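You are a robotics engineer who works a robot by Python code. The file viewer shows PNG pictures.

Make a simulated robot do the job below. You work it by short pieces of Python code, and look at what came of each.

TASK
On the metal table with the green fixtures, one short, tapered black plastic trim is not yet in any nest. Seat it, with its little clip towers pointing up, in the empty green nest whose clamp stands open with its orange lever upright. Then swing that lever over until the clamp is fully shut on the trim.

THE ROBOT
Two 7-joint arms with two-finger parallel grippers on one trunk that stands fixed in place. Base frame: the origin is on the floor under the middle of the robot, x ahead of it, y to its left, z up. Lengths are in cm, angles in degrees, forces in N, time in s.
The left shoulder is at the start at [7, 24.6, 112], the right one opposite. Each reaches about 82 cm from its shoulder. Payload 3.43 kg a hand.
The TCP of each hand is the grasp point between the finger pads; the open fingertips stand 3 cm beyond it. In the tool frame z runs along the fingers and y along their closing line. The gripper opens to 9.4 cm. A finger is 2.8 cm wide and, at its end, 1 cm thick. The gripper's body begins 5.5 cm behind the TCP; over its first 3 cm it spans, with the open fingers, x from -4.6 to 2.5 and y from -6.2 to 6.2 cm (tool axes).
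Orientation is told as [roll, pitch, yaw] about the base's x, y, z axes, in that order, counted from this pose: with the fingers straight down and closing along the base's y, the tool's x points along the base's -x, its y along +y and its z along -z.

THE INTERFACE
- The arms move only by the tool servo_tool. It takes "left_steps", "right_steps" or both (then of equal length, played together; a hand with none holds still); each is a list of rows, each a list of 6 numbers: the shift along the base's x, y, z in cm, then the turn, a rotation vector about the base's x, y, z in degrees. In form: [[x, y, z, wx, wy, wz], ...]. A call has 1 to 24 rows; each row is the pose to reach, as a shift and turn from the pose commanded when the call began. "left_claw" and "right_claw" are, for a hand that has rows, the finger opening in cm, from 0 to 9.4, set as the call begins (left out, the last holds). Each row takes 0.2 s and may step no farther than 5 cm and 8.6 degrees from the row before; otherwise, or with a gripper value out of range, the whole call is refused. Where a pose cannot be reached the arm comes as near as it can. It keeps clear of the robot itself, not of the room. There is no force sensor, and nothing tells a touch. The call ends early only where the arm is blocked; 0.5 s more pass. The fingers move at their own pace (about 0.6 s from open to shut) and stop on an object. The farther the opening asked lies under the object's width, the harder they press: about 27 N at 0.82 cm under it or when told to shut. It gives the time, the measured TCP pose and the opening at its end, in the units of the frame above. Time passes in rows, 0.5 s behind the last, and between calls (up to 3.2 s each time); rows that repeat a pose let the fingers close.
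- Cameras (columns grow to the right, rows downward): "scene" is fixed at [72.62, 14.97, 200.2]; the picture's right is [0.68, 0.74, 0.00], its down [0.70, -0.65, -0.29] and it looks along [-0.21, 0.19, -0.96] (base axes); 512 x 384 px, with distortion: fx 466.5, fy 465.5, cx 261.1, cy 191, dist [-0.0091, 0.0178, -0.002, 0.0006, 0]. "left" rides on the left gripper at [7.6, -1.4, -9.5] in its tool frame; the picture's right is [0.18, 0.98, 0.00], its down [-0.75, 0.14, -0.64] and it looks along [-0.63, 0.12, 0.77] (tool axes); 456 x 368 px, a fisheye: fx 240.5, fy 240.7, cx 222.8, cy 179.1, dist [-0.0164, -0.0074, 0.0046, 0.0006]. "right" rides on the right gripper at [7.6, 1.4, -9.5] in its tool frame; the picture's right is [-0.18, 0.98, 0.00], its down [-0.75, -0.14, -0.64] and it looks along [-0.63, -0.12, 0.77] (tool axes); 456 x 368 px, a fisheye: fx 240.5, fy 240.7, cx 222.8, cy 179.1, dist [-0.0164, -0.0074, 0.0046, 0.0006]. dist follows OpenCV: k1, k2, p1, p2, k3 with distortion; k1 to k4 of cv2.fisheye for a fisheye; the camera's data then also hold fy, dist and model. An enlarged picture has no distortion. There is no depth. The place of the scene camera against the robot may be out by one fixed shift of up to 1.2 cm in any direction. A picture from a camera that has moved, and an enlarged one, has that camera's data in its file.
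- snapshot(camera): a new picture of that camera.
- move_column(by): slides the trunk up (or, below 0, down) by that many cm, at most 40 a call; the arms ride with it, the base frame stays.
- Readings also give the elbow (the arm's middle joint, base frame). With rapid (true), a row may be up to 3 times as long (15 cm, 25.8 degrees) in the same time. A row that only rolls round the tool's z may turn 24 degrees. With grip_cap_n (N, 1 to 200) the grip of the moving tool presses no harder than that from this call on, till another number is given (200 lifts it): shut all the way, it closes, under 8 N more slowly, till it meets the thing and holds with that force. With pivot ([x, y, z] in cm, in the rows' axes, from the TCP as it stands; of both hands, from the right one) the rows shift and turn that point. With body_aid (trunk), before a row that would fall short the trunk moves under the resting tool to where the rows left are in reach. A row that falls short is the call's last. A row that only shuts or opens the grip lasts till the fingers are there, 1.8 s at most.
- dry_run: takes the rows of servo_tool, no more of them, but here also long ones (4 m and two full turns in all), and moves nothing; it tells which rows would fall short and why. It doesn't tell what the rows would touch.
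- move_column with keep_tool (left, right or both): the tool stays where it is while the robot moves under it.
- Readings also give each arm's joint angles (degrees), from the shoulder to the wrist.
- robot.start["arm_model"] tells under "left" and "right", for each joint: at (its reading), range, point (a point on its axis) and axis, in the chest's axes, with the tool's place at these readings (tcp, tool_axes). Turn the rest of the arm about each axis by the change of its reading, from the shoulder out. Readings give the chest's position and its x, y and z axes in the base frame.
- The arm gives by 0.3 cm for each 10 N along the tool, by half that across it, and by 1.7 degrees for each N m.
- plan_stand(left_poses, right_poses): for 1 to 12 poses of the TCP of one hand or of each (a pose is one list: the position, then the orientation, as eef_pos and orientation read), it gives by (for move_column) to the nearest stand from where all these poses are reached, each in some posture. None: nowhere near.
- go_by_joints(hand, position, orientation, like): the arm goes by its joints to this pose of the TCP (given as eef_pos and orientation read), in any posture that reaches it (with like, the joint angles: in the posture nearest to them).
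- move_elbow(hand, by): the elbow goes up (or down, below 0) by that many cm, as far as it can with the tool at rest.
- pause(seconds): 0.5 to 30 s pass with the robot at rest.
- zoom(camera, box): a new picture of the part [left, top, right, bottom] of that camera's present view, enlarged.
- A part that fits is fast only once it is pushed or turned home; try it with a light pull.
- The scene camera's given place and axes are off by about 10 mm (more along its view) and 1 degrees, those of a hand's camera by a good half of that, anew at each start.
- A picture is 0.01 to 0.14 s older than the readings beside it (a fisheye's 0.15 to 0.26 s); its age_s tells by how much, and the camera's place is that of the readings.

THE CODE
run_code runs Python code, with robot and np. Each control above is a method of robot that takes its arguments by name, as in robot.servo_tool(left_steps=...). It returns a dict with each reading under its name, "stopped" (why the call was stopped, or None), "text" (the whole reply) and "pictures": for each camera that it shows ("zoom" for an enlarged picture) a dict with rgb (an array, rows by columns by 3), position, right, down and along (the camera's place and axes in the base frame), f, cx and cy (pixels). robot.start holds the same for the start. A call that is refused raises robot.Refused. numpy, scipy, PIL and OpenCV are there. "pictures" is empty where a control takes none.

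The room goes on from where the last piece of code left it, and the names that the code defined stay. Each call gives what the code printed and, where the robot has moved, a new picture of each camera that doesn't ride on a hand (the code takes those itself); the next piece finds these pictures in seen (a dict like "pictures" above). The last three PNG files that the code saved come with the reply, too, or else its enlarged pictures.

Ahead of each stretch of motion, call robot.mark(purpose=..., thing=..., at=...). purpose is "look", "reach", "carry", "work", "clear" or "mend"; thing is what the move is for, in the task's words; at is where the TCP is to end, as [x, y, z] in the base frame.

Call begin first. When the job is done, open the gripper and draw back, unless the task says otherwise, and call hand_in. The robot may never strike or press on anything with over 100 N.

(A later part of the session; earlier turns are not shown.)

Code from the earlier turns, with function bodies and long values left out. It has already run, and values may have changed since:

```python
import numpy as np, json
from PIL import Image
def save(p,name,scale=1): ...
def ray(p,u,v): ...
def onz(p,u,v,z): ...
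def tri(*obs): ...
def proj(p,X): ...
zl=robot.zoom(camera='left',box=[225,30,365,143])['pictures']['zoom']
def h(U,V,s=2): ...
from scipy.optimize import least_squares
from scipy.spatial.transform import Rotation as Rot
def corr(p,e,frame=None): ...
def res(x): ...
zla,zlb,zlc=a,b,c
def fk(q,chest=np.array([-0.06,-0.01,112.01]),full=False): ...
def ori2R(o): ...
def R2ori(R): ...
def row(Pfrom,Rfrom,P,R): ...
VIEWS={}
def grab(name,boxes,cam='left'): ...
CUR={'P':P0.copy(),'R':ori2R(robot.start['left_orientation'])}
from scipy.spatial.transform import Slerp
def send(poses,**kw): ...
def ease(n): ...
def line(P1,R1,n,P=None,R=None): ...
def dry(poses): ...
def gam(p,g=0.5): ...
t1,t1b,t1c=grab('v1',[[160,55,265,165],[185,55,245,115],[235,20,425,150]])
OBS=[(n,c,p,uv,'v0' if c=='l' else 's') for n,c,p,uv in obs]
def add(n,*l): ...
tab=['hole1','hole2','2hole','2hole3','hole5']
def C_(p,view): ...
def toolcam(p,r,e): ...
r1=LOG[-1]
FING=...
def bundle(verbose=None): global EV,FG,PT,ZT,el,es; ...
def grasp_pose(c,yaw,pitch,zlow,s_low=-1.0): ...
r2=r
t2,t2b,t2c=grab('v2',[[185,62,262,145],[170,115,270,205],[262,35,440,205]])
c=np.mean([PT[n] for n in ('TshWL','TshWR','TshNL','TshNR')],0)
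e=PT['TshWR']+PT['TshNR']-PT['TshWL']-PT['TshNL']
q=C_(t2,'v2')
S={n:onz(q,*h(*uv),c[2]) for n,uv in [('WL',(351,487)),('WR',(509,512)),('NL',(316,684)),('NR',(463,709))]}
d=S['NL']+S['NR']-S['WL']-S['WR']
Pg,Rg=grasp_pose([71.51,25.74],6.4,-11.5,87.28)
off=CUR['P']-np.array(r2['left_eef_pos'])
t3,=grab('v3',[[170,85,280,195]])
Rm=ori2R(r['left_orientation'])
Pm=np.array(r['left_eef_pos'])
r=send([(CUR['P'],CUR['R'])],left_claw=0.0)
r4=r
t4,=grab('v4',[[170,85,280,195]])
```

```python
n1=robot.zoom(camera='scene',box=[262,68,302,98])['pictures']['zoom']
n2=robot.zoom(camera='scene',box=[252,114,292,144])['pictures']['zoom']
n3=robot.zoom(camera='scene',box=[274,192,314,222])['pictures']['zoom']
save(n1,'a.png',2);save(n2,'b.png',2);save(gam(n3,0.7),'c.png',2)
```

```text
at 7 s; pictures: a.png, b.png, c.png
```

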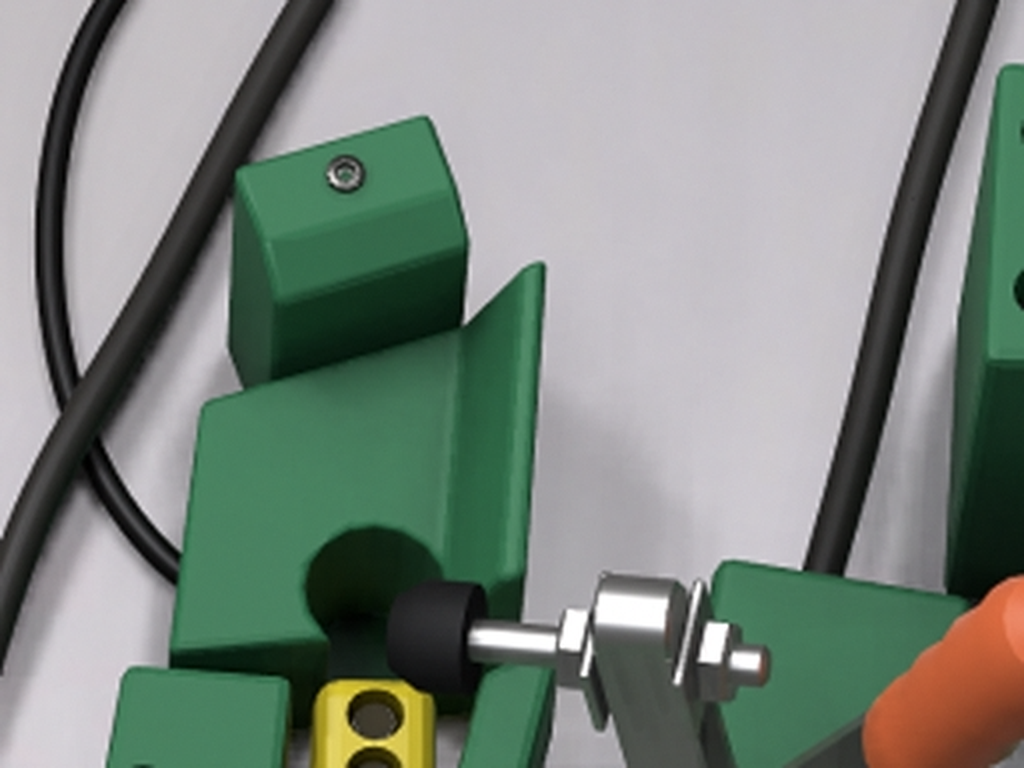

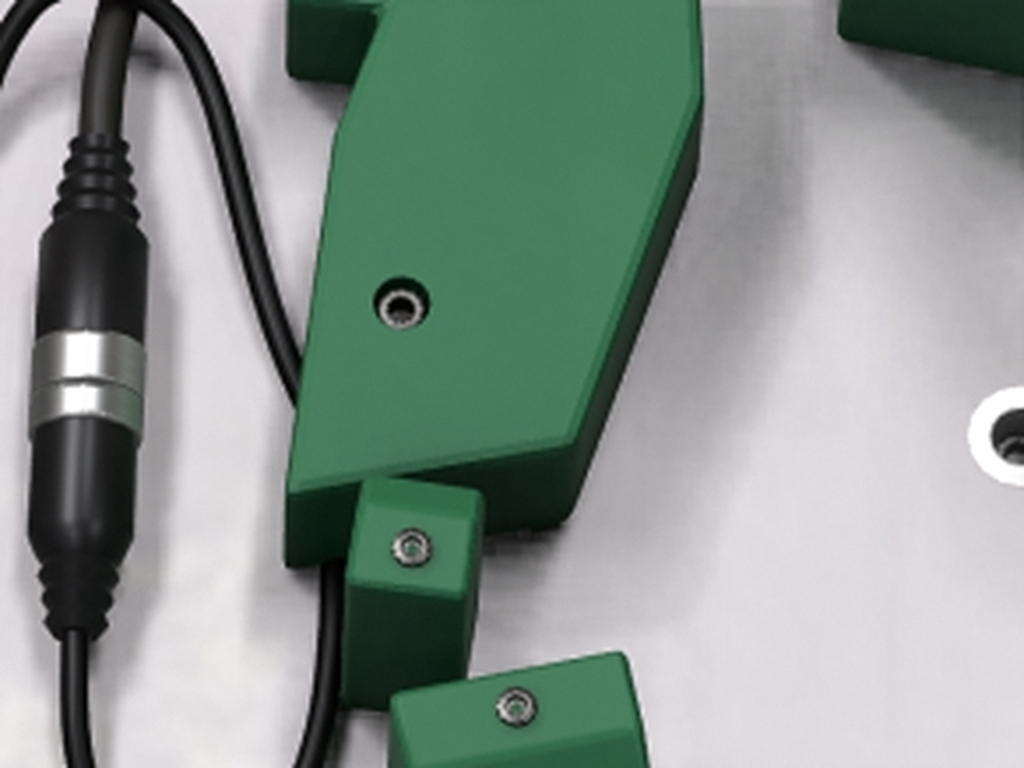

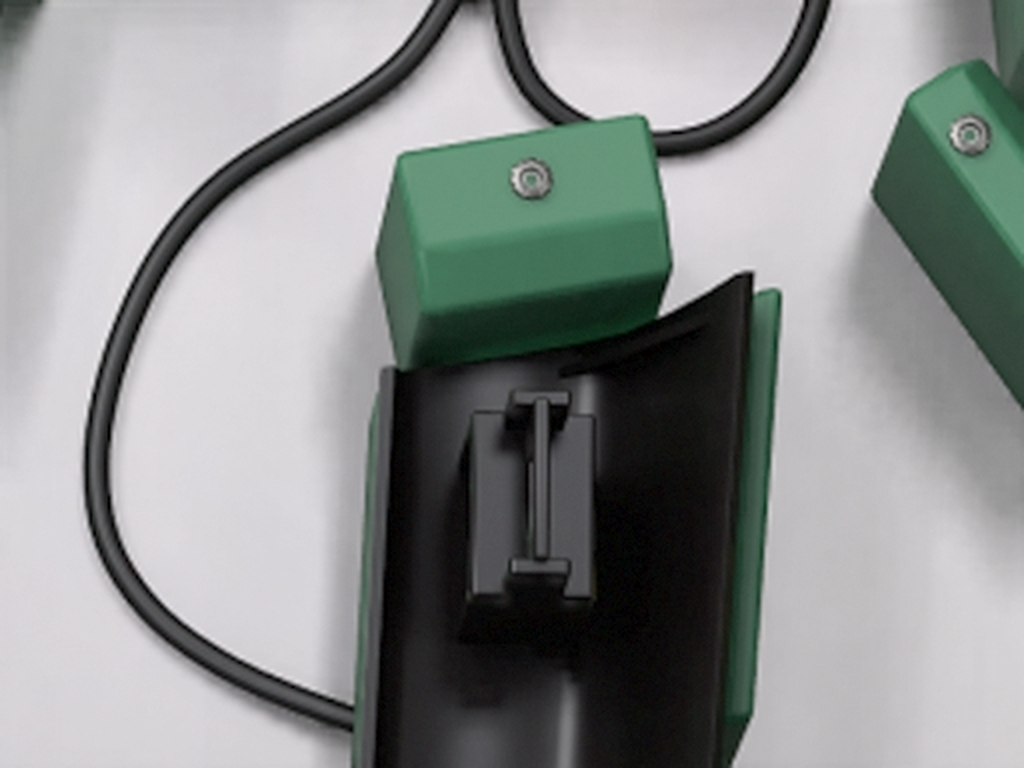

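```python
N={}
for n,(pa,a),(pb,b) in [('farL',(n1,(203,404)),(zla,(481,311))),('tip',(n1,(541,263)),(zla,(636,475))),('foot',(n1,(462,329)),(zla,(585,432))),('L1',(n1,(172,652)),(zla,(306,406))),('wallN',(n1,(522,578)),(zla,(420,594))),
   ('fsL',(n1,(282,305)),(zla,(562,347))),('fsR',(n1,(467,243)),(zla,(632,433))),('fsTL',(n1,(270,243)),(zla,(598,324))),('fsBL',(n1,(237,171)),(zla,(648,266))),('fsBR',(n1,(428,117)),(zla,(720,358))),
   ('L5',(n2,(290,493)),(zlc,(163,562))),('R5',(n2,(574,444)),(zlc,(303,709))),('R4',(n2,(700,97)),(zlc,(596,629))),('L4',(n2,(336,132)),(zlc,(440,413))),
   ('nsL',(n2,(367,479)),(zlc,(186,651))),('nsR',(n2,(482,492)),(zlc,(216,720))),('nsBL',(n2,(347,585)),(zlc,(100,695))),('nsBR',(n2,(462,597)),(zlc,(134,770)))]:
    X,e=tri((C_(pa,'s'),*h(*a)),(C_(pb,'v0'),*h(*b))); N[n]=X; print(n,X,e)
import matplotlib; matplotlib.use('Agg'); import matplotlib.pyplot as plt
```

```text
farL [29.78 61.65 87.7 ] [0.0, 0.0]
tip [31.4  65.01 88.66] [0.01, 0.01]
foot [31.05 64.25 87.78] [0.02, 0.02]
L1 [31.63 59.45 87.62] [0.01, 0.01]
wallN [33.85 62.38 88.51] [0.03, 0.03]
fsL [29.95 62.64 88.85] [0.04, 0.04]
fsR [30.82 64.45 88.97] [0.02, 0.02]
fsTL [29.53 62.83 89.32] [0.02, 0.02]
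fsBL [28.68 63.17 89.32] [0.02, 0.02]
fsBR [29.57 65.09 89.23] [0.0, 0.0]
L5 [39.07 50.38 87.74] [0.01, 0.01]
R5 [40.67 52.87 87.71] [0.01, 0.01]
R4 [38.77 56.53 87.75] [0.02, 0.02]
L4 [36.49 53.5  87.79] [0.02, 0.02]
nsL [39.83 50.78 88.81] [0.05, 0.05]
nsR [40.7  51.5  88.74] [0.0, 0.0]
nsBL [40.58 49.76 88.99] [0.03, 0.03]
nsBR [41.49 50.48 89.06] [0.02, 0.02]
Traceback (most recent call last):
  File "code21", line 8, in <module>
    import matplotlib; matplotlib.use('Agg'); import matplotlib.pyplot as plt
    ^^^^^^^^^^^^^^^^^
ModuleNotFoundError: No module named 'matplotlib'
at 7 s; pictures: none, as the robot has not moved
```

```python
def Rz(a): return Rot.from_euler('z',a,degrees=True).as_matrix()
TO=np.array([*PT['TwideL'][:2],ZT]); TR=Rz(0.63)
TM={n:TR.T@(PT[n]-TO) for n in PT if n.startswith('T')}
NO=np.array([29.78,61.65,87.78]); NR=Rz(-50.45)
SEAT=NO+NR@np.array([-0.18,0.38,0])
Pm=np.array(r4['left_eef_pos']);Rm=ori2R(r4['left_orientation'])
HO=Rm.T@(TO-Pm); HR=Rm.T@TR     # trim frame in the tool frame
def tcp_for(O,R): 
    Rt=R@HR.T; return O-Rt@HO,Rt
Ps,Rs=tcp_for(SEAT,NR); print(Ps,R2ori(Rs))
robot.mark(purpose='carry',thing='short tapered black trim',at=[float(v) for v in Ps])
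P=CUR['P'];R=CUR['R']
path=[(P+[0,0,1.0],R),(P+[-0.1,0,3.0],R),(P+[-0.6,0.1,5.6],Rz(-0.5)@R),(P+[-1.6,0.4,7.6],Rz(-1.5)@R)]
r=send(path); r5=r
t5,t5b=grab('v5',[[170,85,280,195],[170,160,260,240]]); save(gam(t5),'a.png',2)
s5=robot.zoom(camera='scene',box=[250,260,345,345])['pictures']['zoom']; save(gam(s5,0.7),'b.png',2)
```

```text
[32.23 61.15 92.67] [ -0.1  -11.7  -44.68]
time: 8.1
left_eef_pos: [69.83, 25.92, 98.09]
left_orientation: [0.1, -11.6, 4.6]
left_finger_gap: 1.09
left_joint angles: [119.8, -7.6, -17.7, 49.7, 40.8, -72.0, 15.7]
left_elbow: [33.6, 21.51, 124.19]
right_eef_pos: [52.86, -36.35, 119.56]
right_orientation: [0.0, 0.0, 0.1]
right_finger_gap: 9.41
right_joint angles: [152.2, 38.3, 33.6, 71.3, 92.0, 121.5, 150.6]
right_elbow: [20.27, -41.21, 132.01]
left joints allow a turn about the tool's z of: [210.0, -160.0]
trunk travel left (down, up): [-70.0, 14.0]
chest position: [0.06, -0.05, 112.05]
chest axes: [[1.0, 0.0, -0.0005], [0.0, 1.0, 0.0], [0.0005, 0.0, 1.0]]
stopped: None  commanded [69.74 26.17 98.05] [ -0.  -11.5   4.9]
at 8 s; pictures: scene, a.png, b.png
```

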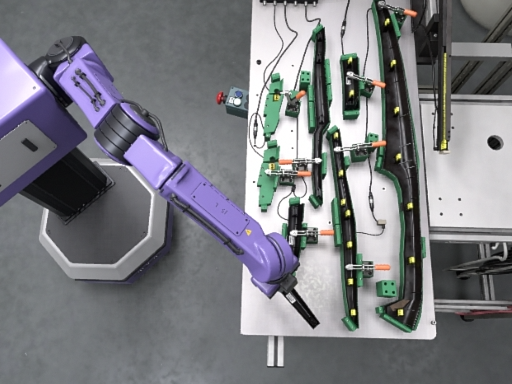

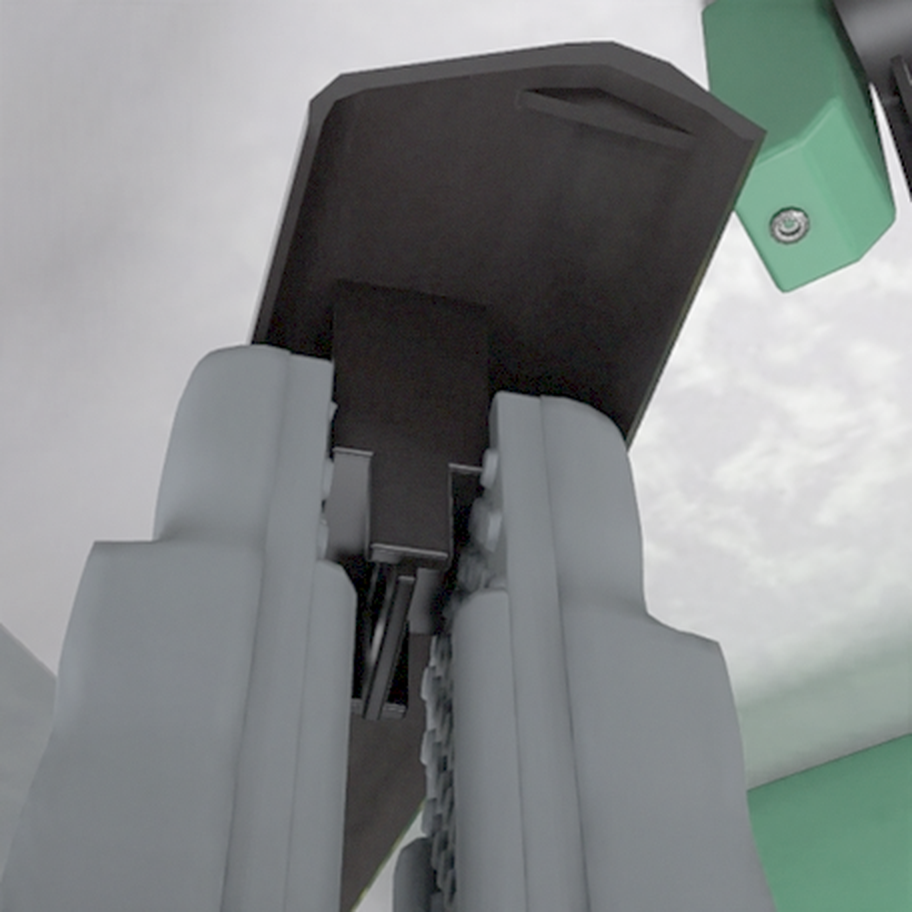

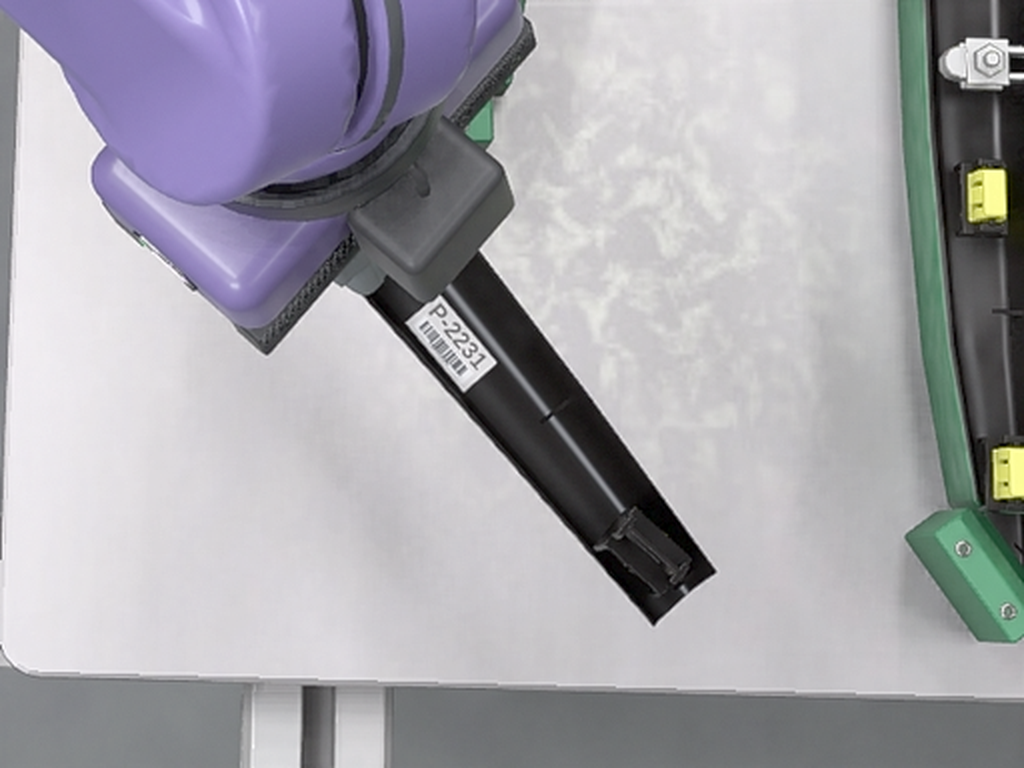

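```python
def fit_inhand(rd,view,items):
    Pm=np.array(rd['left_eef_pos']);Rm=ori2R(rd['left_orientation'])
    def pose(x): return HO0+x[:3],HR0@Rot.from_rotvec(np.radians(x[3:6])).as_matrix()
    def res(x):
        o,R=pose(x); r=[]
        for n,p,vw,uv,sg in items:
            X=Pm+Rm@(o+R@TM[n])+(x[6:9] if vw=='s' else 0)
            r+=list((proj(C_(p,vw),X)[0]-h(*uv))/sg)
        return np.r_[r,x[:3]/0.3,x[3:6]/2,x[6:9]/0.08]
    s=least_squares(res,np.zeros(9)); print(s.x,'\n',s.fun[:-9], np.sqrt(np.diag(np.linalg.inv(s.jac.T@s.jac))))
    return pose(s.x)
HO0,HR0=HO.copy(),HR.copy()
it=[('Ttip',t5,'v5',(767,131),1.2),('TwideL',t5,'v5',(311,101),1.5),('TbotL',t5,'v5',(341,74),1.2),('TbotR',t5,'v5',(612,41),1.2),('TshWL',t5,'v5',(333,449),1.2),('TbaseL',t5,'v5',(337,281),2),('TbaseR',t5,'v5',(486,308),2),
    ('TnarR',s5,'s',(717,572),0.5),('TnarL',s5,'s',(655,627),0.5),('Tlab1',s5,'s',(405,324),0.5),('Tlab2',s5,'s',(463,391),0.5),('Tlab3',s5,'s',(497,362),0.5)]
HO,HR=fit_inhand(r5,'v5',it)
Ps,Rs=tcp_for(SEAT,NR); print('seat tcp',Ps,R2ori(Rs))
U,V,Z=NR[:,0],NR[:,1],np.array([0,0,1.])
Ph=Ps-2.6*V+3.4*Z
def bez(ctrl,t):
    c=[np.array(x,float) for x in ctrl]
    while len(c)>1: c=[a*(1-t)+b*t for a,b in zip(c[:-1],c[1:])]
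    return c[0]
ctrl=[CUR['P'],CUR['P']+[-9,3,4.5],Ph+14*U-6*V+6*Z,Ph-2.0*V+3*U+2.5*Z,Ph]
ts=np.linspace(0,1,400);pts=np.array([bez(ctrl,t) for t in ts]);L=np.r_[0,np.cumsum(np.linalg.norm(np.diff(pts,axis=0),axis=1))]
n=17; tt=np.arange(1,n+1)/n; fr=0.3*tt+0.7*(3*tt**2-2*tt**3)
sl_=Slerp([0,1],Rot.from_matrix([CUR['R'],Rs]))
path=[(bez(ctrl,np.interp(f*L[-1],L,ts)),sl_(min(1,f/0.9)).as_matrix()) for f in fr]
prev=CUR['P']
for P,R in path:
    W=lambda n:P+R@(HO+HR@TM[n])
    print(P,round(np.linalg.norm(P-prev),1),'nest frame: kink',NR.T@(W('Tkink')-NO),'narR',NR.T@(W('TnarR')-NO));prev=P
print(dry(path+[(Ps,Rs)]))
```

```text
[-0.08 -0.03 -0.14 -2.03 -0.73 -0.35 -0.01 -0.04  0.03] 
 [ 0.21 -0.16  0.11  0.04 -0.87  0.05  0.54  0.31 -0.24 -0.13  0.37 -0.17
 -0.11 -0.01 -1.47 -0.34  0.49 -0.81  0.86 -0.79  0.53  0.92 -0.23  1.  ] [0.02 0.01 0.05 0.49 0.57 0.17 0.03 0.03 0.08]
seat tcp [32.13 61.07 92.53] [  2.03 -11.17 -44.75]
[68.59 26.59 98.56] 1.3 nest frame: kink [50.96  9.54  7.4 ] narR [59.64 17.41  7.69]
[66.8  27.35 99.16] 2.0 nest frame: kink [49.31  8.68  8.  ] narR [58.27 16.22  8.29]
[64.48 28.44 99.73] 2.6 nest frame: kink [47.07  7.62  8.57] narR [56.37 14.74  8.86]
[ 61.73  29.87 100.22] 3.1 nest frame: kink [44.33  6.45  9.07] narR [54.01 13.04  9.36]
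[ 58.65  31.6  100.6 ] 3.6 nest frame: kink [41.16  5.21  9.45] narR [51.23 11.19  9.74]
[ 55.34  33.61 100.85] 3.9 nest frame: kink [37.64  3.96  9.72] narR [48.1   9.24  9.99]
[ 51.9   35.85 100.98] 4.1 nest frame: kink [33.87  2.76  9.85] narR [44.68  7.26 10.12]
[ 48.42  38.29 100.98] 4.2 nest frame: kink [29.93  1.64  9.85] narR [41.05  5.32 10.11]
[ 45.    40.88 100.84] 4.3 nest frame: kink [25.9   0.66  9.72] narR [37.27  3.48  9.96]
[ 41.74  43.59 100.57] 4.2 nest frame: kink [21.89 -0.15  9.45] narR [33.44  1.82  9.68]
[ 38.72  46.36 100.17] 4.1 nest frame: kink [17.99 -0.73  9.05] narR [29.65  0.39  9.26]
[36.06 49.12 99.64] 3.9 nest frame: kink [14.3  -1.06  8.53] narR [26.01 -0.74  8.71]
[33.82 51.81 98.99] 3.6 nest frame: kink [10.93 -1.11  7.88] narR [22.63 -1.52  8.04]
[32.11 54.32 98.24] 3.1 nest frame: kink [ 8.   -0.87  7.13] narR [19.67 -1.93  7.28]
[30.95 56.53 97.42] 2.6 nest frame: kink [ 5.58 -0.36  6.31] narR [17.23 -1.54  6.46]
[30.34 58.28 96.61] 2.0 nest frame: kink [3.84 0.28 5.5 ] narR [15.49 -0.9   5.64]
[30.13 59.41 95.93] 1.3 nest frame: kink [2.83 0.84 4.83] narR [14.49 -0.34  4.97]
every row is in reach
at 8 s; pictures: scene
```

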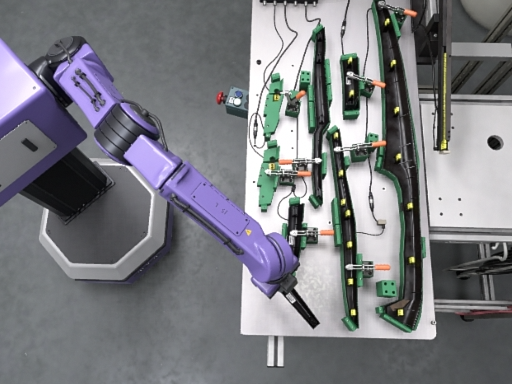

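```python
r=send(path); r6=r
sn=robot.snapshot(camera='left')['pictures']['left']; VIEWS['v6full']=sn; save(gam(sn,0.8),'a.png',2)
s6=robot.zoom(camera='scene',box=[235,60,335,150])['pictures']['zoom']; save(gam(s6,0.8),'b.png',2)
```

```text
time: 12.0
left_eef_pos: [30.21, 59.45, 95.97]
left_orientation: [2.3, -11.3, -44.8]
left_finger_gap: 1.09
left_joint angles: [155.7, 19.0, -61.5, 107.0, 47.7, -59.6, -112.7]
left_elbow: [19.39, 36.68, 135.71]
right_eef_pos: [52.86, -36.33, 119.57]
right_orientation: [0.0, 0.0, 0.1]
right_finger_gap: 9.41
right_joint angles: [152.2, 38.3, 33.6, 71.2, 92.0, 121.5, 150.6]
right_elbow: [20.27, -41.21, 132.01]
left joints allow a turn about the tool's z of: [70.0, -290.0]
trunk travel left (down, up): [-70.0, 14.0]
chest position: [0.06, -0.03, 112.01]
chest axes: [[1.0, 0.0, -0.0005], [0.0, 1.0, -0.0002], [0.0005, 0.0002, 1.0]]
stopped: None  commanded [30.13 59.41 95.93] [  2.03 -11.17 -44.75]
at 12 s; pictures: scene, a.png, b.png
```

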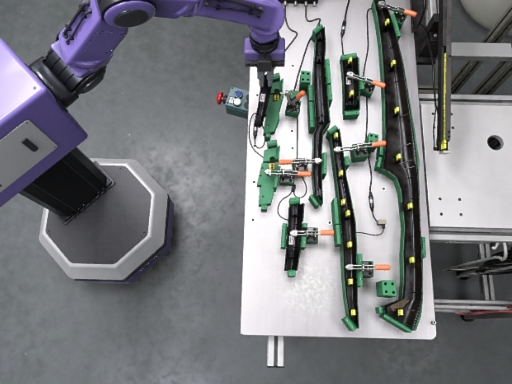

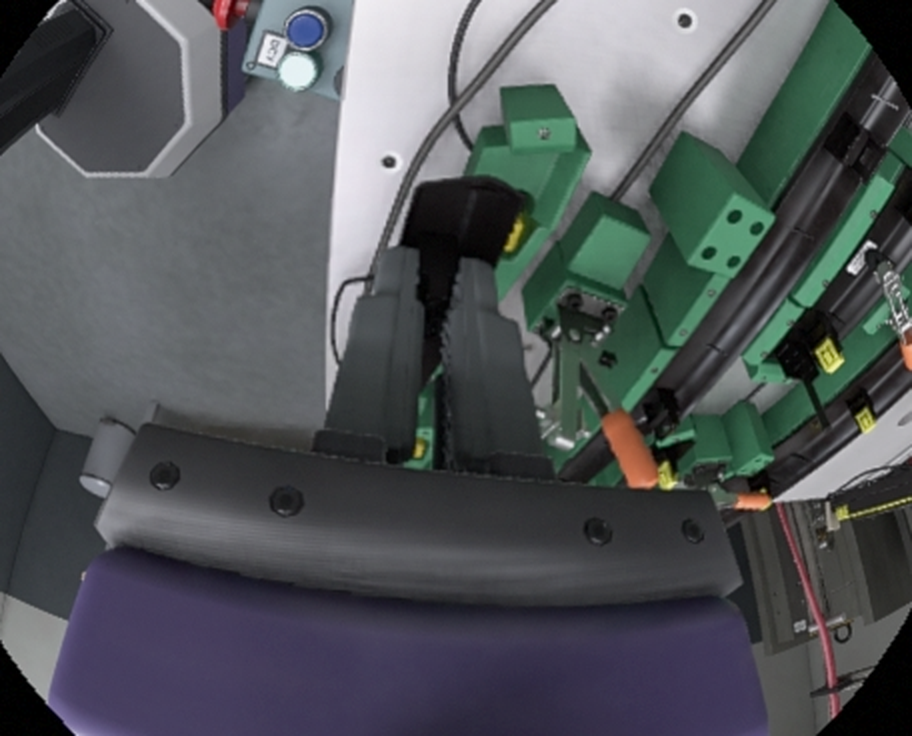

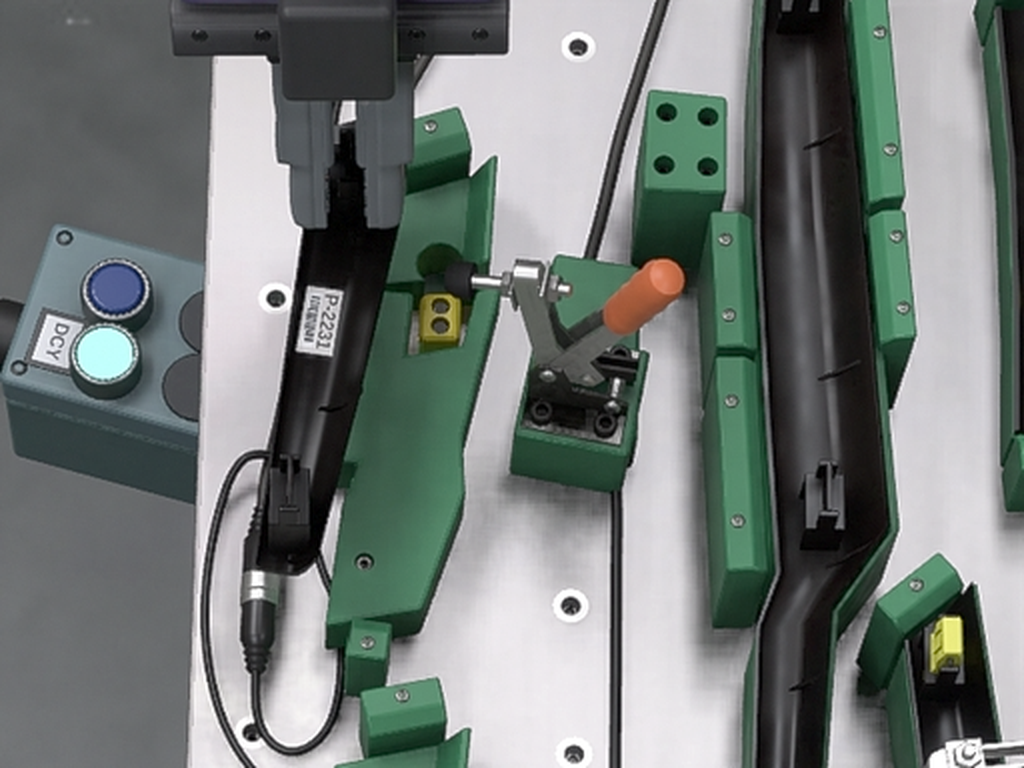

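```python
t6,t6b,t6c=grab('v6',[[185,35,305,135],[250,60,390,250],[170,85,280,195]])
t6d,t6e=grab('v6',[[255,135,340,250],[180,0,360,110]])
s6b=robot.zoom(camera='scene',box=[250,96,298,144])['pictures']['zoom']
save(gam(t6,0.7),'a.png',2);save(gam(t6b,0.8),'b.png',2);save(gam(t6e,0.8),'c.png',2)
for n in ['stopfar','hole1']: print(n,proj(C_(t6,'v6'),PT[n])[0]*2+.5,proj(C_(t6e,'v6'),PT[n])[0]*2+.5)
for n in ['farL','tip','foot','fsL','fsR','fsBL','fsBR']: print(n,proj(C_(t6,'v6'),N[n])[0]*2+.5)
for n in ['b1','b2','b3','b4','w1','w2','w3']: print(n,proj(C_(t6b,'v6'),PT[n])[0]*2+.5)
```

```text
stopfar [600.23 396.82] [367.73 636.7 ]
hole1 [ 66.68 515.56] [ 74.44 701.97]
farL [392.01 458.16]
tip [768.83 456.91]
foot [669.61 426.42]
fsL [491.81 475.4 ]
fsR [699.44 454.97]
fsBL [484.57 356.57]
fsBR [720.58 316.95]
b1 [594.82 304.52]
b2 [657.88 322.41]
b3 [517.2  389.09]
b4 [580.32 403.66]
w1 [520.59 470.84]
w2 [450.29 551.  ]
w3 [384.3  624.92]
at 12 s; pictures: a.png, b.png, c.png
```

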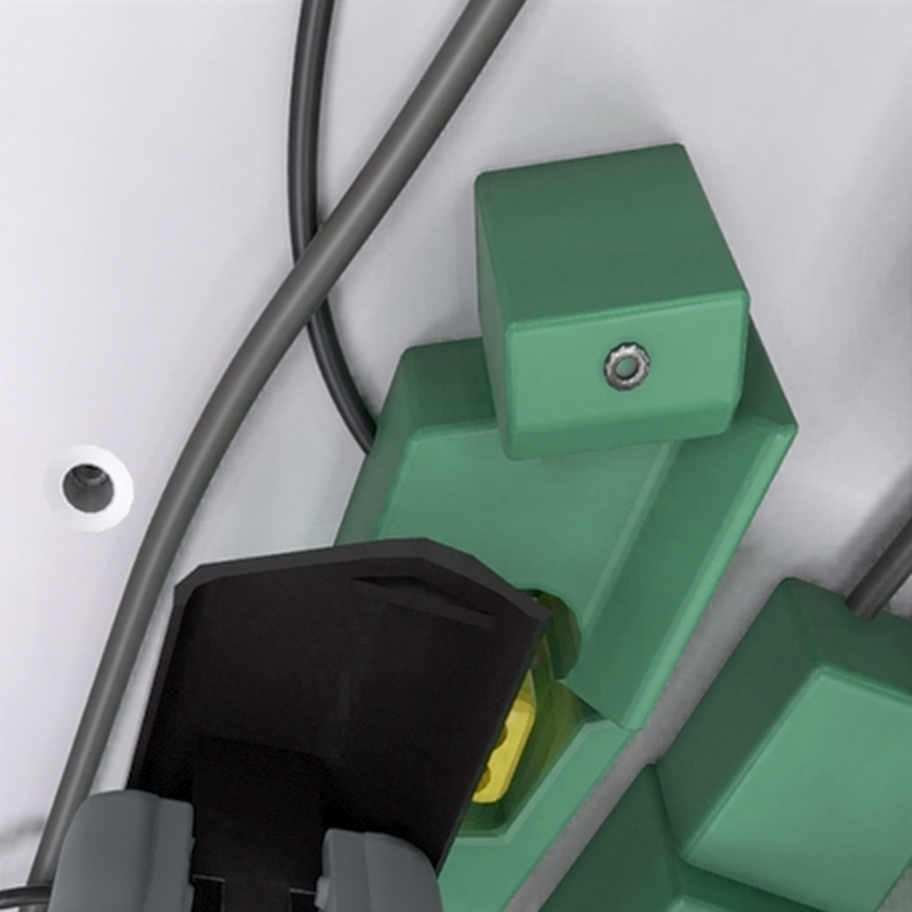

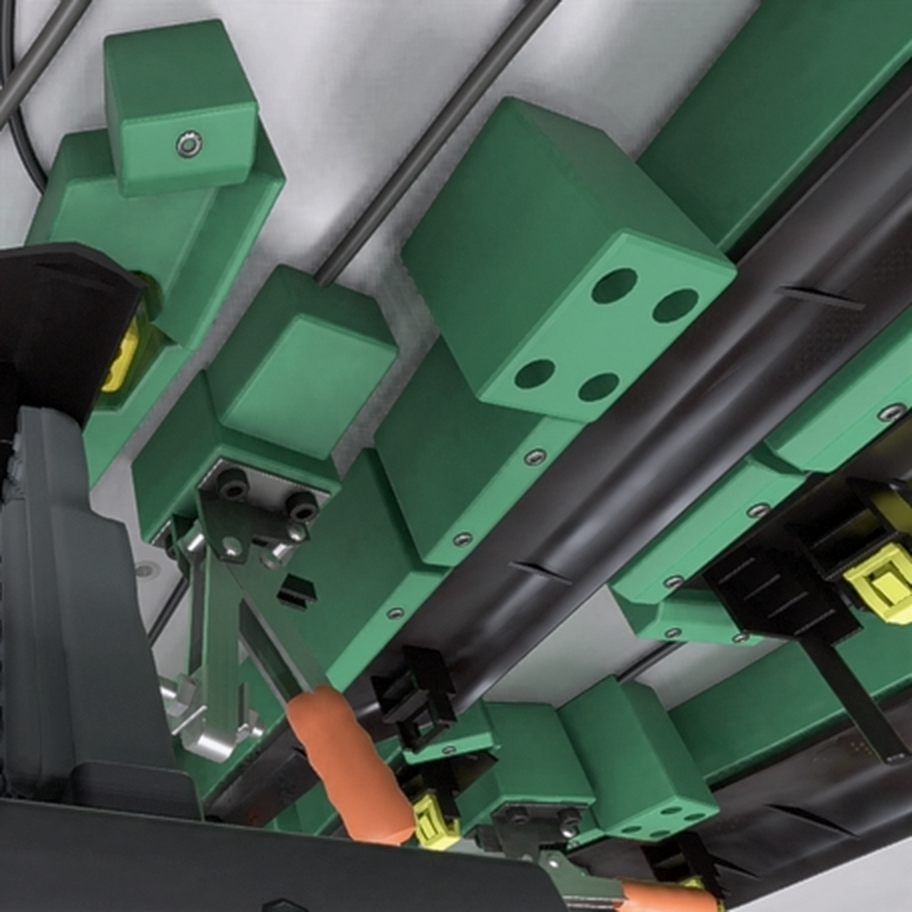

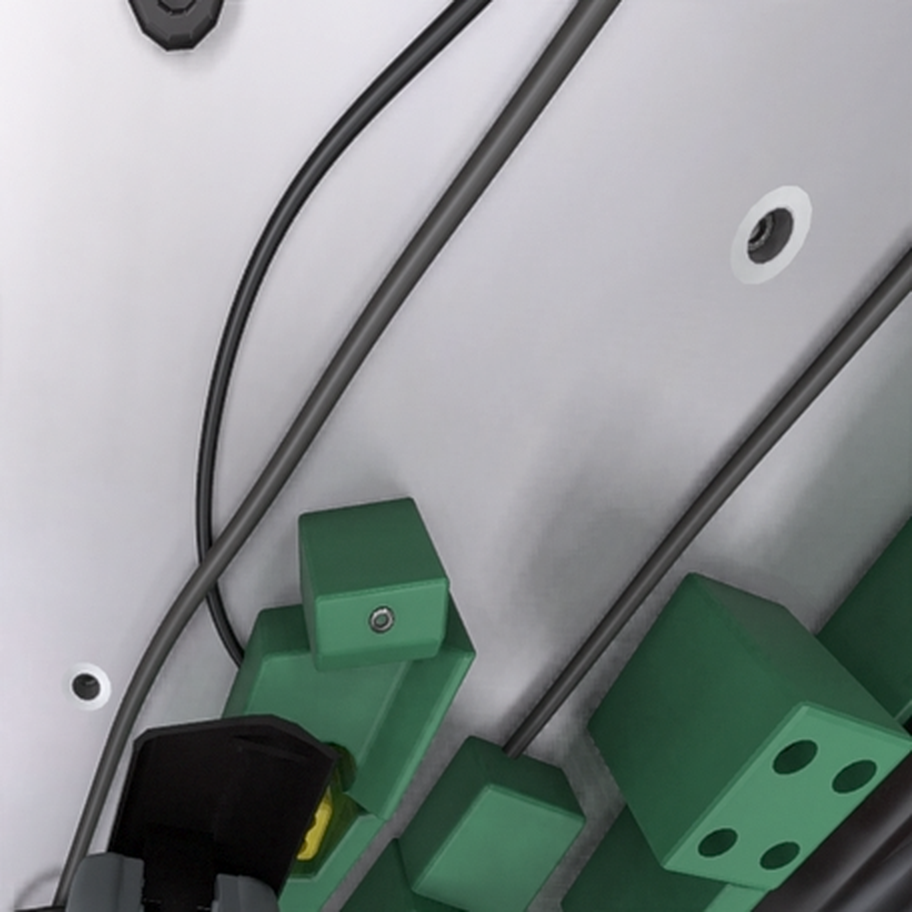

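```python
add('stopfar',(t6,627,366,'v6'),(n1,346,174,'s'),(zla,662,341,'v0'))
add('hole1',(t6,88,487,'v6'))
for n,uv in [('b1',(614,286)),('b2',(676,305)),('b3',(534,373)),('b4',(599,387)),('w1',(535,457)),('w2',(462,539)),('w3',(395,613)),('hole2',(147,570))]: add(n,(t6b,*uv,'v6'))
add('hole6',(t6e,771,235,'v6'),(s6,578,46,'s'),(zl,835,333,'v0')); tab.append('hole6')
add('NfarL',(n1,203,404,'s'),(zla,481,311,'v0'),(t6,412,429,'v6'))
add('Ntip',(n1,541,263,'s'),(zla,636,475,'v0'),(t6,796,426,'v6'))
add('NwallN',(n1,522,578,'s'),(zla,420,594,'v0'),(t6,634,729,'v6'))
add('NfsBL',(n1,237,171,'s'),(zla,648,266,'v0'),(t6,510,323,'v6'))
add('NfsBR',(n1,428,117,'s'),(zla,720,358,'v0'),(t6,747,291,'v6'))
add('NfsL',(n1,282,305,'s'),(zla,562,347,'v0'),(t6,509,458,'v6'))
add('NfsR',(n1,467,243,'s'),(zla,632,433,'v0'),(t6,729,433,'v6'))
add('Nfoot',(n1,462,329,'s'),(zla,585,432,'v0'))
for n,a,b in [('L5',(290,493),(163,562)),('R5',(574,444),(303,709)),('R4',(700,97),(596,629)),('L4',(336,132),(440,413)),('nsL',(367,479),(186,651)),('nsR',(482,492),(216,720))]:
    add('N'+n,(n2,*a,'s'),(zlc,*b,'v0'))
bundle(['T','s','N'])
```

```text
cost 88.81443887993393 es [ 1.77 -0.31 -0.82 -0.52  0.42  0.73] el [ 0.31 -0.17  0.05 -0.11  0.47 -0.28] table 85.59112296578009 fg [-0.02  0.03 -0.  ] 
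sd [0.43 0.27 0.25 0.13 0.21 0.13 0.05 0.06 0.15 0.16 0.15 0.14 0.15 0.03
 0.04 0.06]
{'v0': array([ 0.03,  0.01,  0.  , -0.  ,  0.14,  0.01]), 'v1': array([-0.03, -0.03, -0.06,  0.05, -0.01, -0.07]), 'v2': array([0.02, 0.  , 0.1 , 0.04, 0.03, 0.01]), 'v6': array([-0.02,  0.04, -0.  , -0.22, -0.1 ,  0.02])}
worst [('NnsL', 'v0', 3.2), ('NfsL', 'v0', 2.6), ('TwideL', 'v1', 2.4), ('NwallN', 'v0', 2.3), ('NwallN', 's', 1.9), ('NfsR', 'v0', 1.8), ('TshWR', 'v1', 1.5), ('hole2', 'v6', 1.3)]
fing [-2.43  0.81 -1.09  0.51 -1.43  0.53 -0.04  0.05  1.87 -0.88  1.68 -1.34
  1.55 -0.3 ]
NL4 [36.56 53.63 87.64]
NL5 [39.14 50.51 87.59]
NR4 [38.85 56.67 87.6 ]
NR5 [40.74 53.01 87.55]
NfarL [29.83 61.83 87.52]
Nfoot [31.11 64.43 87.61]
NfsBL [28.72 63.36 89.13]
NfsBR [29.64 65.25 89.13]
NfsL [30.02 62.74 88.77]
NfsR [30.9  64.63 88.89]
NnsL [39.91 50.86 88.7 ]
NnsR [40.78 51.63 88.59]
Ntip [31.46 65.21 88.48]
NwallN [33.93 62.45 88.49]
TbaseL [70.9  25.07 85.78]
TbaseR [70.68 26.22 85.95]
TbotL [69.29 24.62 85.62]
TbotR [68.4  26.4  85.71]
Tkink [72.32 27.53 87.07]
Tlab1 [74.63 24.92 85.99]
Tlab2 [76.82 24.86 86.11]
Tlab3 [76.85 25.97 86.04]
TnarL [84.04 24.59 86.35]
TnarR [84.03 26.47 87.24]
TshNL [72.66 25.27 87.82]
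TshNR [72.5  26.43 87.83]
TshWL [70.84 25.08 87.85]
TshWR [70.68 26.24 87.84]
Ttip [67.97 27.24 87.08]
TwideL [69.33 24.44 86.01]
sa [32.69 58.18 87.65]
sb [33.93 56.55 87.66]
sc [38.41 52.78 87.66]
stopfar [29.58 64.1  89.27]
stopnear [40.85 50.56 89.08]
at 12 s; pictures: none, as the robot has not moved
```

```python
TO=np.array([*PT['TwideL'][:2],ZT]); d=PT['TnarL']-PT['TwideL']; TR=Rz(np.degrees(np.arctan2(d[1],d[0])))
TM={n:TR.T@(PT[n]-TO) for n in PT if n.startswith('T')}
print({k:v for k,v in TM.items()})
d=PT['NL5']-PT['NfarL']; NR=Rz(np.degrees(np.arctan2(d[1],d[0]))); NO=np.array([*PT['NfarL'][:2],87.63]); print(np.degrees(np.arctan2(d[1],d[0])))
U,V=NR[:,0],NR[:,1]
for n in PT:
    if n.startswith('N') or n.startswith('stop'): print(n,NR.T@(PT[n]-NO))
from PIL import ImageDraw
def overlay(p,view,pts,name,g=0.6,lines=()):
    im=Image.fromarray(gam(p,g)['rgb']); im=im.resize((im.width*2,im.height*2),Image.LANCZOS); d=ImageDraw.Draw(im)
    for X in pts:
        u,v=proj(C_(p,view),X)[0]*2+.5; d.ellipse([u-3,v-3,u+3,v+3],outline=(255,0,0))
    for Ls in lines:
        uv=proj(C_(p,view),np.array(Ls))*2+.5; d.line([tuple(x) for x in uv],fill=(0,255,255))
    im.save(name)
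def held(rd): 
    Pm=np.array(rd['left_eef_pos']);Rm=ori2R(rd['left_orientation']); return {n:Pm+Rm@(HO+HR@TM[n]) for n in TM}
overlay(s6b,'s',held(r6).values(),'a.png',0.5); overlay(t6c,'v6',held(r6).values(),'b.png',0.5)
```

```text
{'TbaseL': array([1.58, 0.61, 0.19]), 'TbaseR': array([1.37, 1.77, 0.36]), 'TbotL': array([-0.04,  0.18,  0.03]), 'TbotR': array([-0.91,  1.97,  0.12]), 'Tkink': array([3.03, 3.07, 1.47]), 'Tlab1': array([5.31, 0.43, 0.4 ]), 'Tlab2': array([7.5 , 0.35, 0.52]), 'Tlab3': array([7.54, 1.46, 0.45]), 'TnarL': array([14.72, -0.  ,  0.76]), 'TnarR': array([14.72,  1.88,  1.65]), 'TshNL': array([3.34, 0.8 , 2.23]), 'TshNR': array([3.2 , 1.96, 2.24]), 'TshWL': array([1.52, 0.62, 2.26]), 'TshWR': array([1.37, 1.78, 2.25]), 'Ttip': array([-1.33,  2.81,  1.49]), 'TwideL': array([0.  , 0.  , 0.42])}
-50.54639708989131
NL4 [10.61 -0.01  0.01]
NL5 [14.66  0.   -0.04]
NR4 [ 9.72  3.69 -0.03]
NR5 [13.75  2.83 -0.08]
NfarL [ 0.    0.   -0.11]
Nfoot [-1.19  2.64 -0.02]
NfsBL [-1.89  0.12  1.5 ]
NfsBR [-2.76  2.02  1.5 ]
NfsL [-0.58  0.73  1.14]
NfsR [-1.47  2.61  1.26]
NnsL [14.88  0.82  1.07]
NnsR [14.84  1.98  0.96]
Ntip [-1.57  3.41  0.85]
NwallN [2.13 3.57 0.86]
stopfar [-1.91  1.26  1.64]
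stopnear [15.71  1.35  1.45]
at 12 s; pictures: a.png, b.png
```

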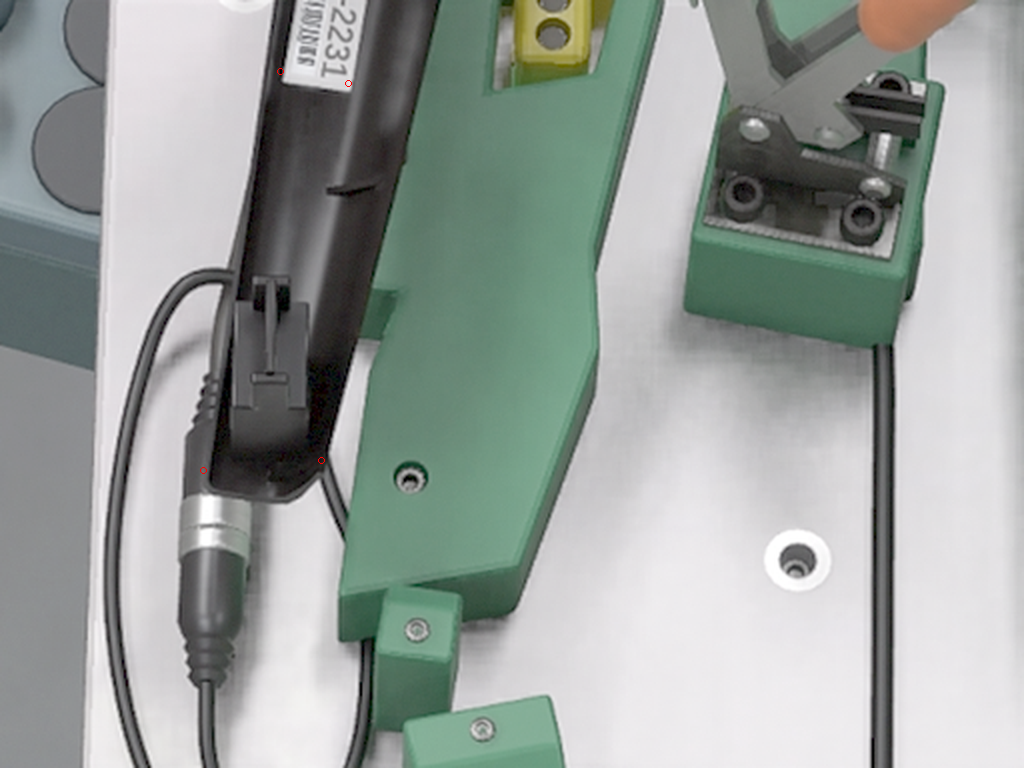

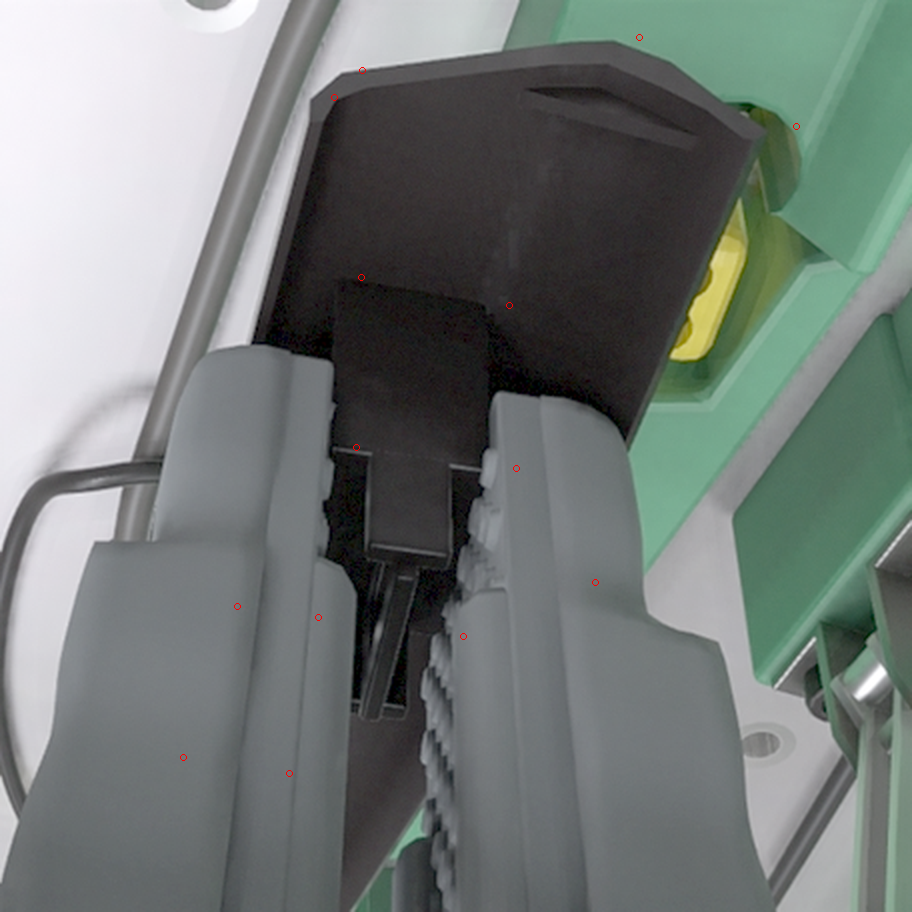

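```python
for p,rd in ((t5,r5),(t6c,r6),(t2,r2),(t1,r1),(zl,robot.start)):
    q=toolcam(p,rd,np.zeros(6)); print(np.round(q['position'],3).tolist(),np.round(q['along'],4).tolist(),np.round(q['right'],4).tolist())
HANDPTS=[('Ttip',(767,131),1.2),('TwideL',(311,101),1.5),('TbotL',(341,74),1.2),('TbotR',(612,41),1.2),('TshWL',(333,449),1.2),('TbaseL',(337,281),2),('TbaseR',(486,308),2)]
def fit_world(items,O,R):
    def pose(x): return O+x[:3],R@Rot.from_rotvec(np.radians(x[3:6])).as_matrix()
    def res(x):
        o,R_=pose(x); r=[]
        for n,p,vw,uv,sg in items: r+=list((proj(C_(p,vw),o+R_@TM[n])[0]-h(*uv))/sg)
        return np.r_[r,x[:3]/0.5,x[3:6]/3]
    s=least_squares(res,np.zeros(6)); print('dx',s.x,'\nres',s.fun[:-6],'\nsd',np.sqrt(np.diag(np.linalg.inv(s.jac.T@s.jac))))
    o,R_=pose(s.x); print('in nest frame',NR.T@(o-NO),np.degrees(Rot.from_matrix(NR.T@R_).as_rotvec()))
    return o,R_
it=[(n,t6c,'v6',uv,sg) for n,uv,sg in HANDPTS]+[('TnarR',s6b,'s',(326,466),1),('TnarL',s6b,'s',(208,479),1),('Tlab2',s6b,'s',(284,80),0.7),('Tlab3',s6b,'s',(351,92),0.7),('Tlab1',s6,'s',(306,286),0.5)]
Pm=np.array(r6['left_eef_pos']);Rm=ori2R(r6['left_orientation'])
O6,R6=fit_world(it,Pm+Rm@HO,Rm@HR)
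```

```text
[7.637, -1.366, -9.451] [-0.63, 0.1199, 0.7673] [0.1859, 0.9826, -0.0009]
[7.7, -1.469, -9.488] [-0.6308, 0.117, 0.7671] [0.1841, 0.9829, 0.0015]
[7.54, -1.485, -9.505] [-0.6311, 0.1191, 0.7665] [0.1846, 0.9828, -0.0008]
[7.611, -1.357, -9.453] [-0.6313, 0.118, 0.7665] [0.1834, 0.983, -0.0003]
[7.53, -1.51, -9.4] [-0.6315, 0.1175, 0.7664] [0.1834, 0.983, 0.0005]
dx [-0.01 -0.18 -0.07  1.33 -0.05  1.1 ] 
res [-0.85 -1.23  0.5   0.61  0.13  0.73  1.15 -0.14 -0.15  0.26  2.05  0.25
  1.52  0.22  0.92  0.54  1.67  0.71 -2.62 -0.16 -1.9  -1.57 -0.93  1.47] 
sd [0.02 0.01 0.02 0.41 0.3  0.08]
in nest frame [ 0.09 -2.39  3.51] [ 1.6  -0.16  1.2 ]
at 12 s; pictures: none, as the robot has not moved
```

```python
def retarget(O,R,On,Rn):
    D=Rn@R.T; return On+D@(CUR['P']-O),D@CUR['R']
SEAT=NO+NR@np.array([-0.15,0.38,0])
Rn=NR@Rot.from_rotvec(np.radians([0.5,0,0.1])).as_matrix()
Ps,Rs=retarget(O6,R6,SEAT,Rn); print(Ps,R2ori(Rs))
P1=Ps+1.1*Z
ctrl=[CUR['P'],CUR['P']+1.5*V-0.3*Z,P1+1.7*Z,P1]
sl_=Slerp([0,1],Rot.from_matrix([CUR['R'],Rs]))
path=[(bez(ctrl,t),sl_(min(1,t/0.6)).as_matrix()) for t in np.arange(1,7)/6]
robot.mark(purpose='carry',thing='short tapered black trim',at=[float(v) for v in Ps])
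r=send(path); r7=r
t7,t7b=grab('v7',[[170,85,280,195],[185,45,305,145]])
s7=robot.zoom(camera='scene',box=[250,96,298,144])['pictures']['zoom']
s7b=robot.zoom(camera='scene',box=[252,62,304,114])['pictures']['zoom']
save(gam(t7b,0.6),'a.png',2);save(gam(s7,0.55),'b.png',2);save(gam(s7b,0.55),'c.png',2)
```

```text
[32.17 61.37 92.4 ] [  0.93 -10.91 -45.64]
time: 13.6
left_eef_pos: [32.17, 61.35, 93.35]
left_orientation: [1.1, -11.1, -45.4]
left_finger_gap: 1.09
left_joint angles: [150.8, 24.9, -57.8, 99.5, 47.0, -59.8, -110.9]
left_elbow: [20.69, 39.0, 133.14]
right_eef_pos: [52.84, -36.31, 119.59]
right_orientation: [0.0, 0.0, 0.1]
right_finger_gap: 9.41
right_joint angles: [152.2, 38.3, 33.6, 71.2, 92.0, 121.5, 150.6]
right_elbow: [20.27, -41.21, 132.01]
left joints allow a turn about the tool's z of: [80.0, -290.0]
trunk travel left (down, up): [-70.0, 14.0]
chest position: [0.04, -0.02, 112.01]
chest axes: [[1.0, 0.0, -0.0003], [0.0, 1.0, -0.0003], [0.0003, 0.0003, 1.0]]
stopped: None  commanded [32.17 61.37 93.5 ] [  0.93 -10.91 -45.64]
at 14 s; pictures: scene, a.png, b.png, c.png
```

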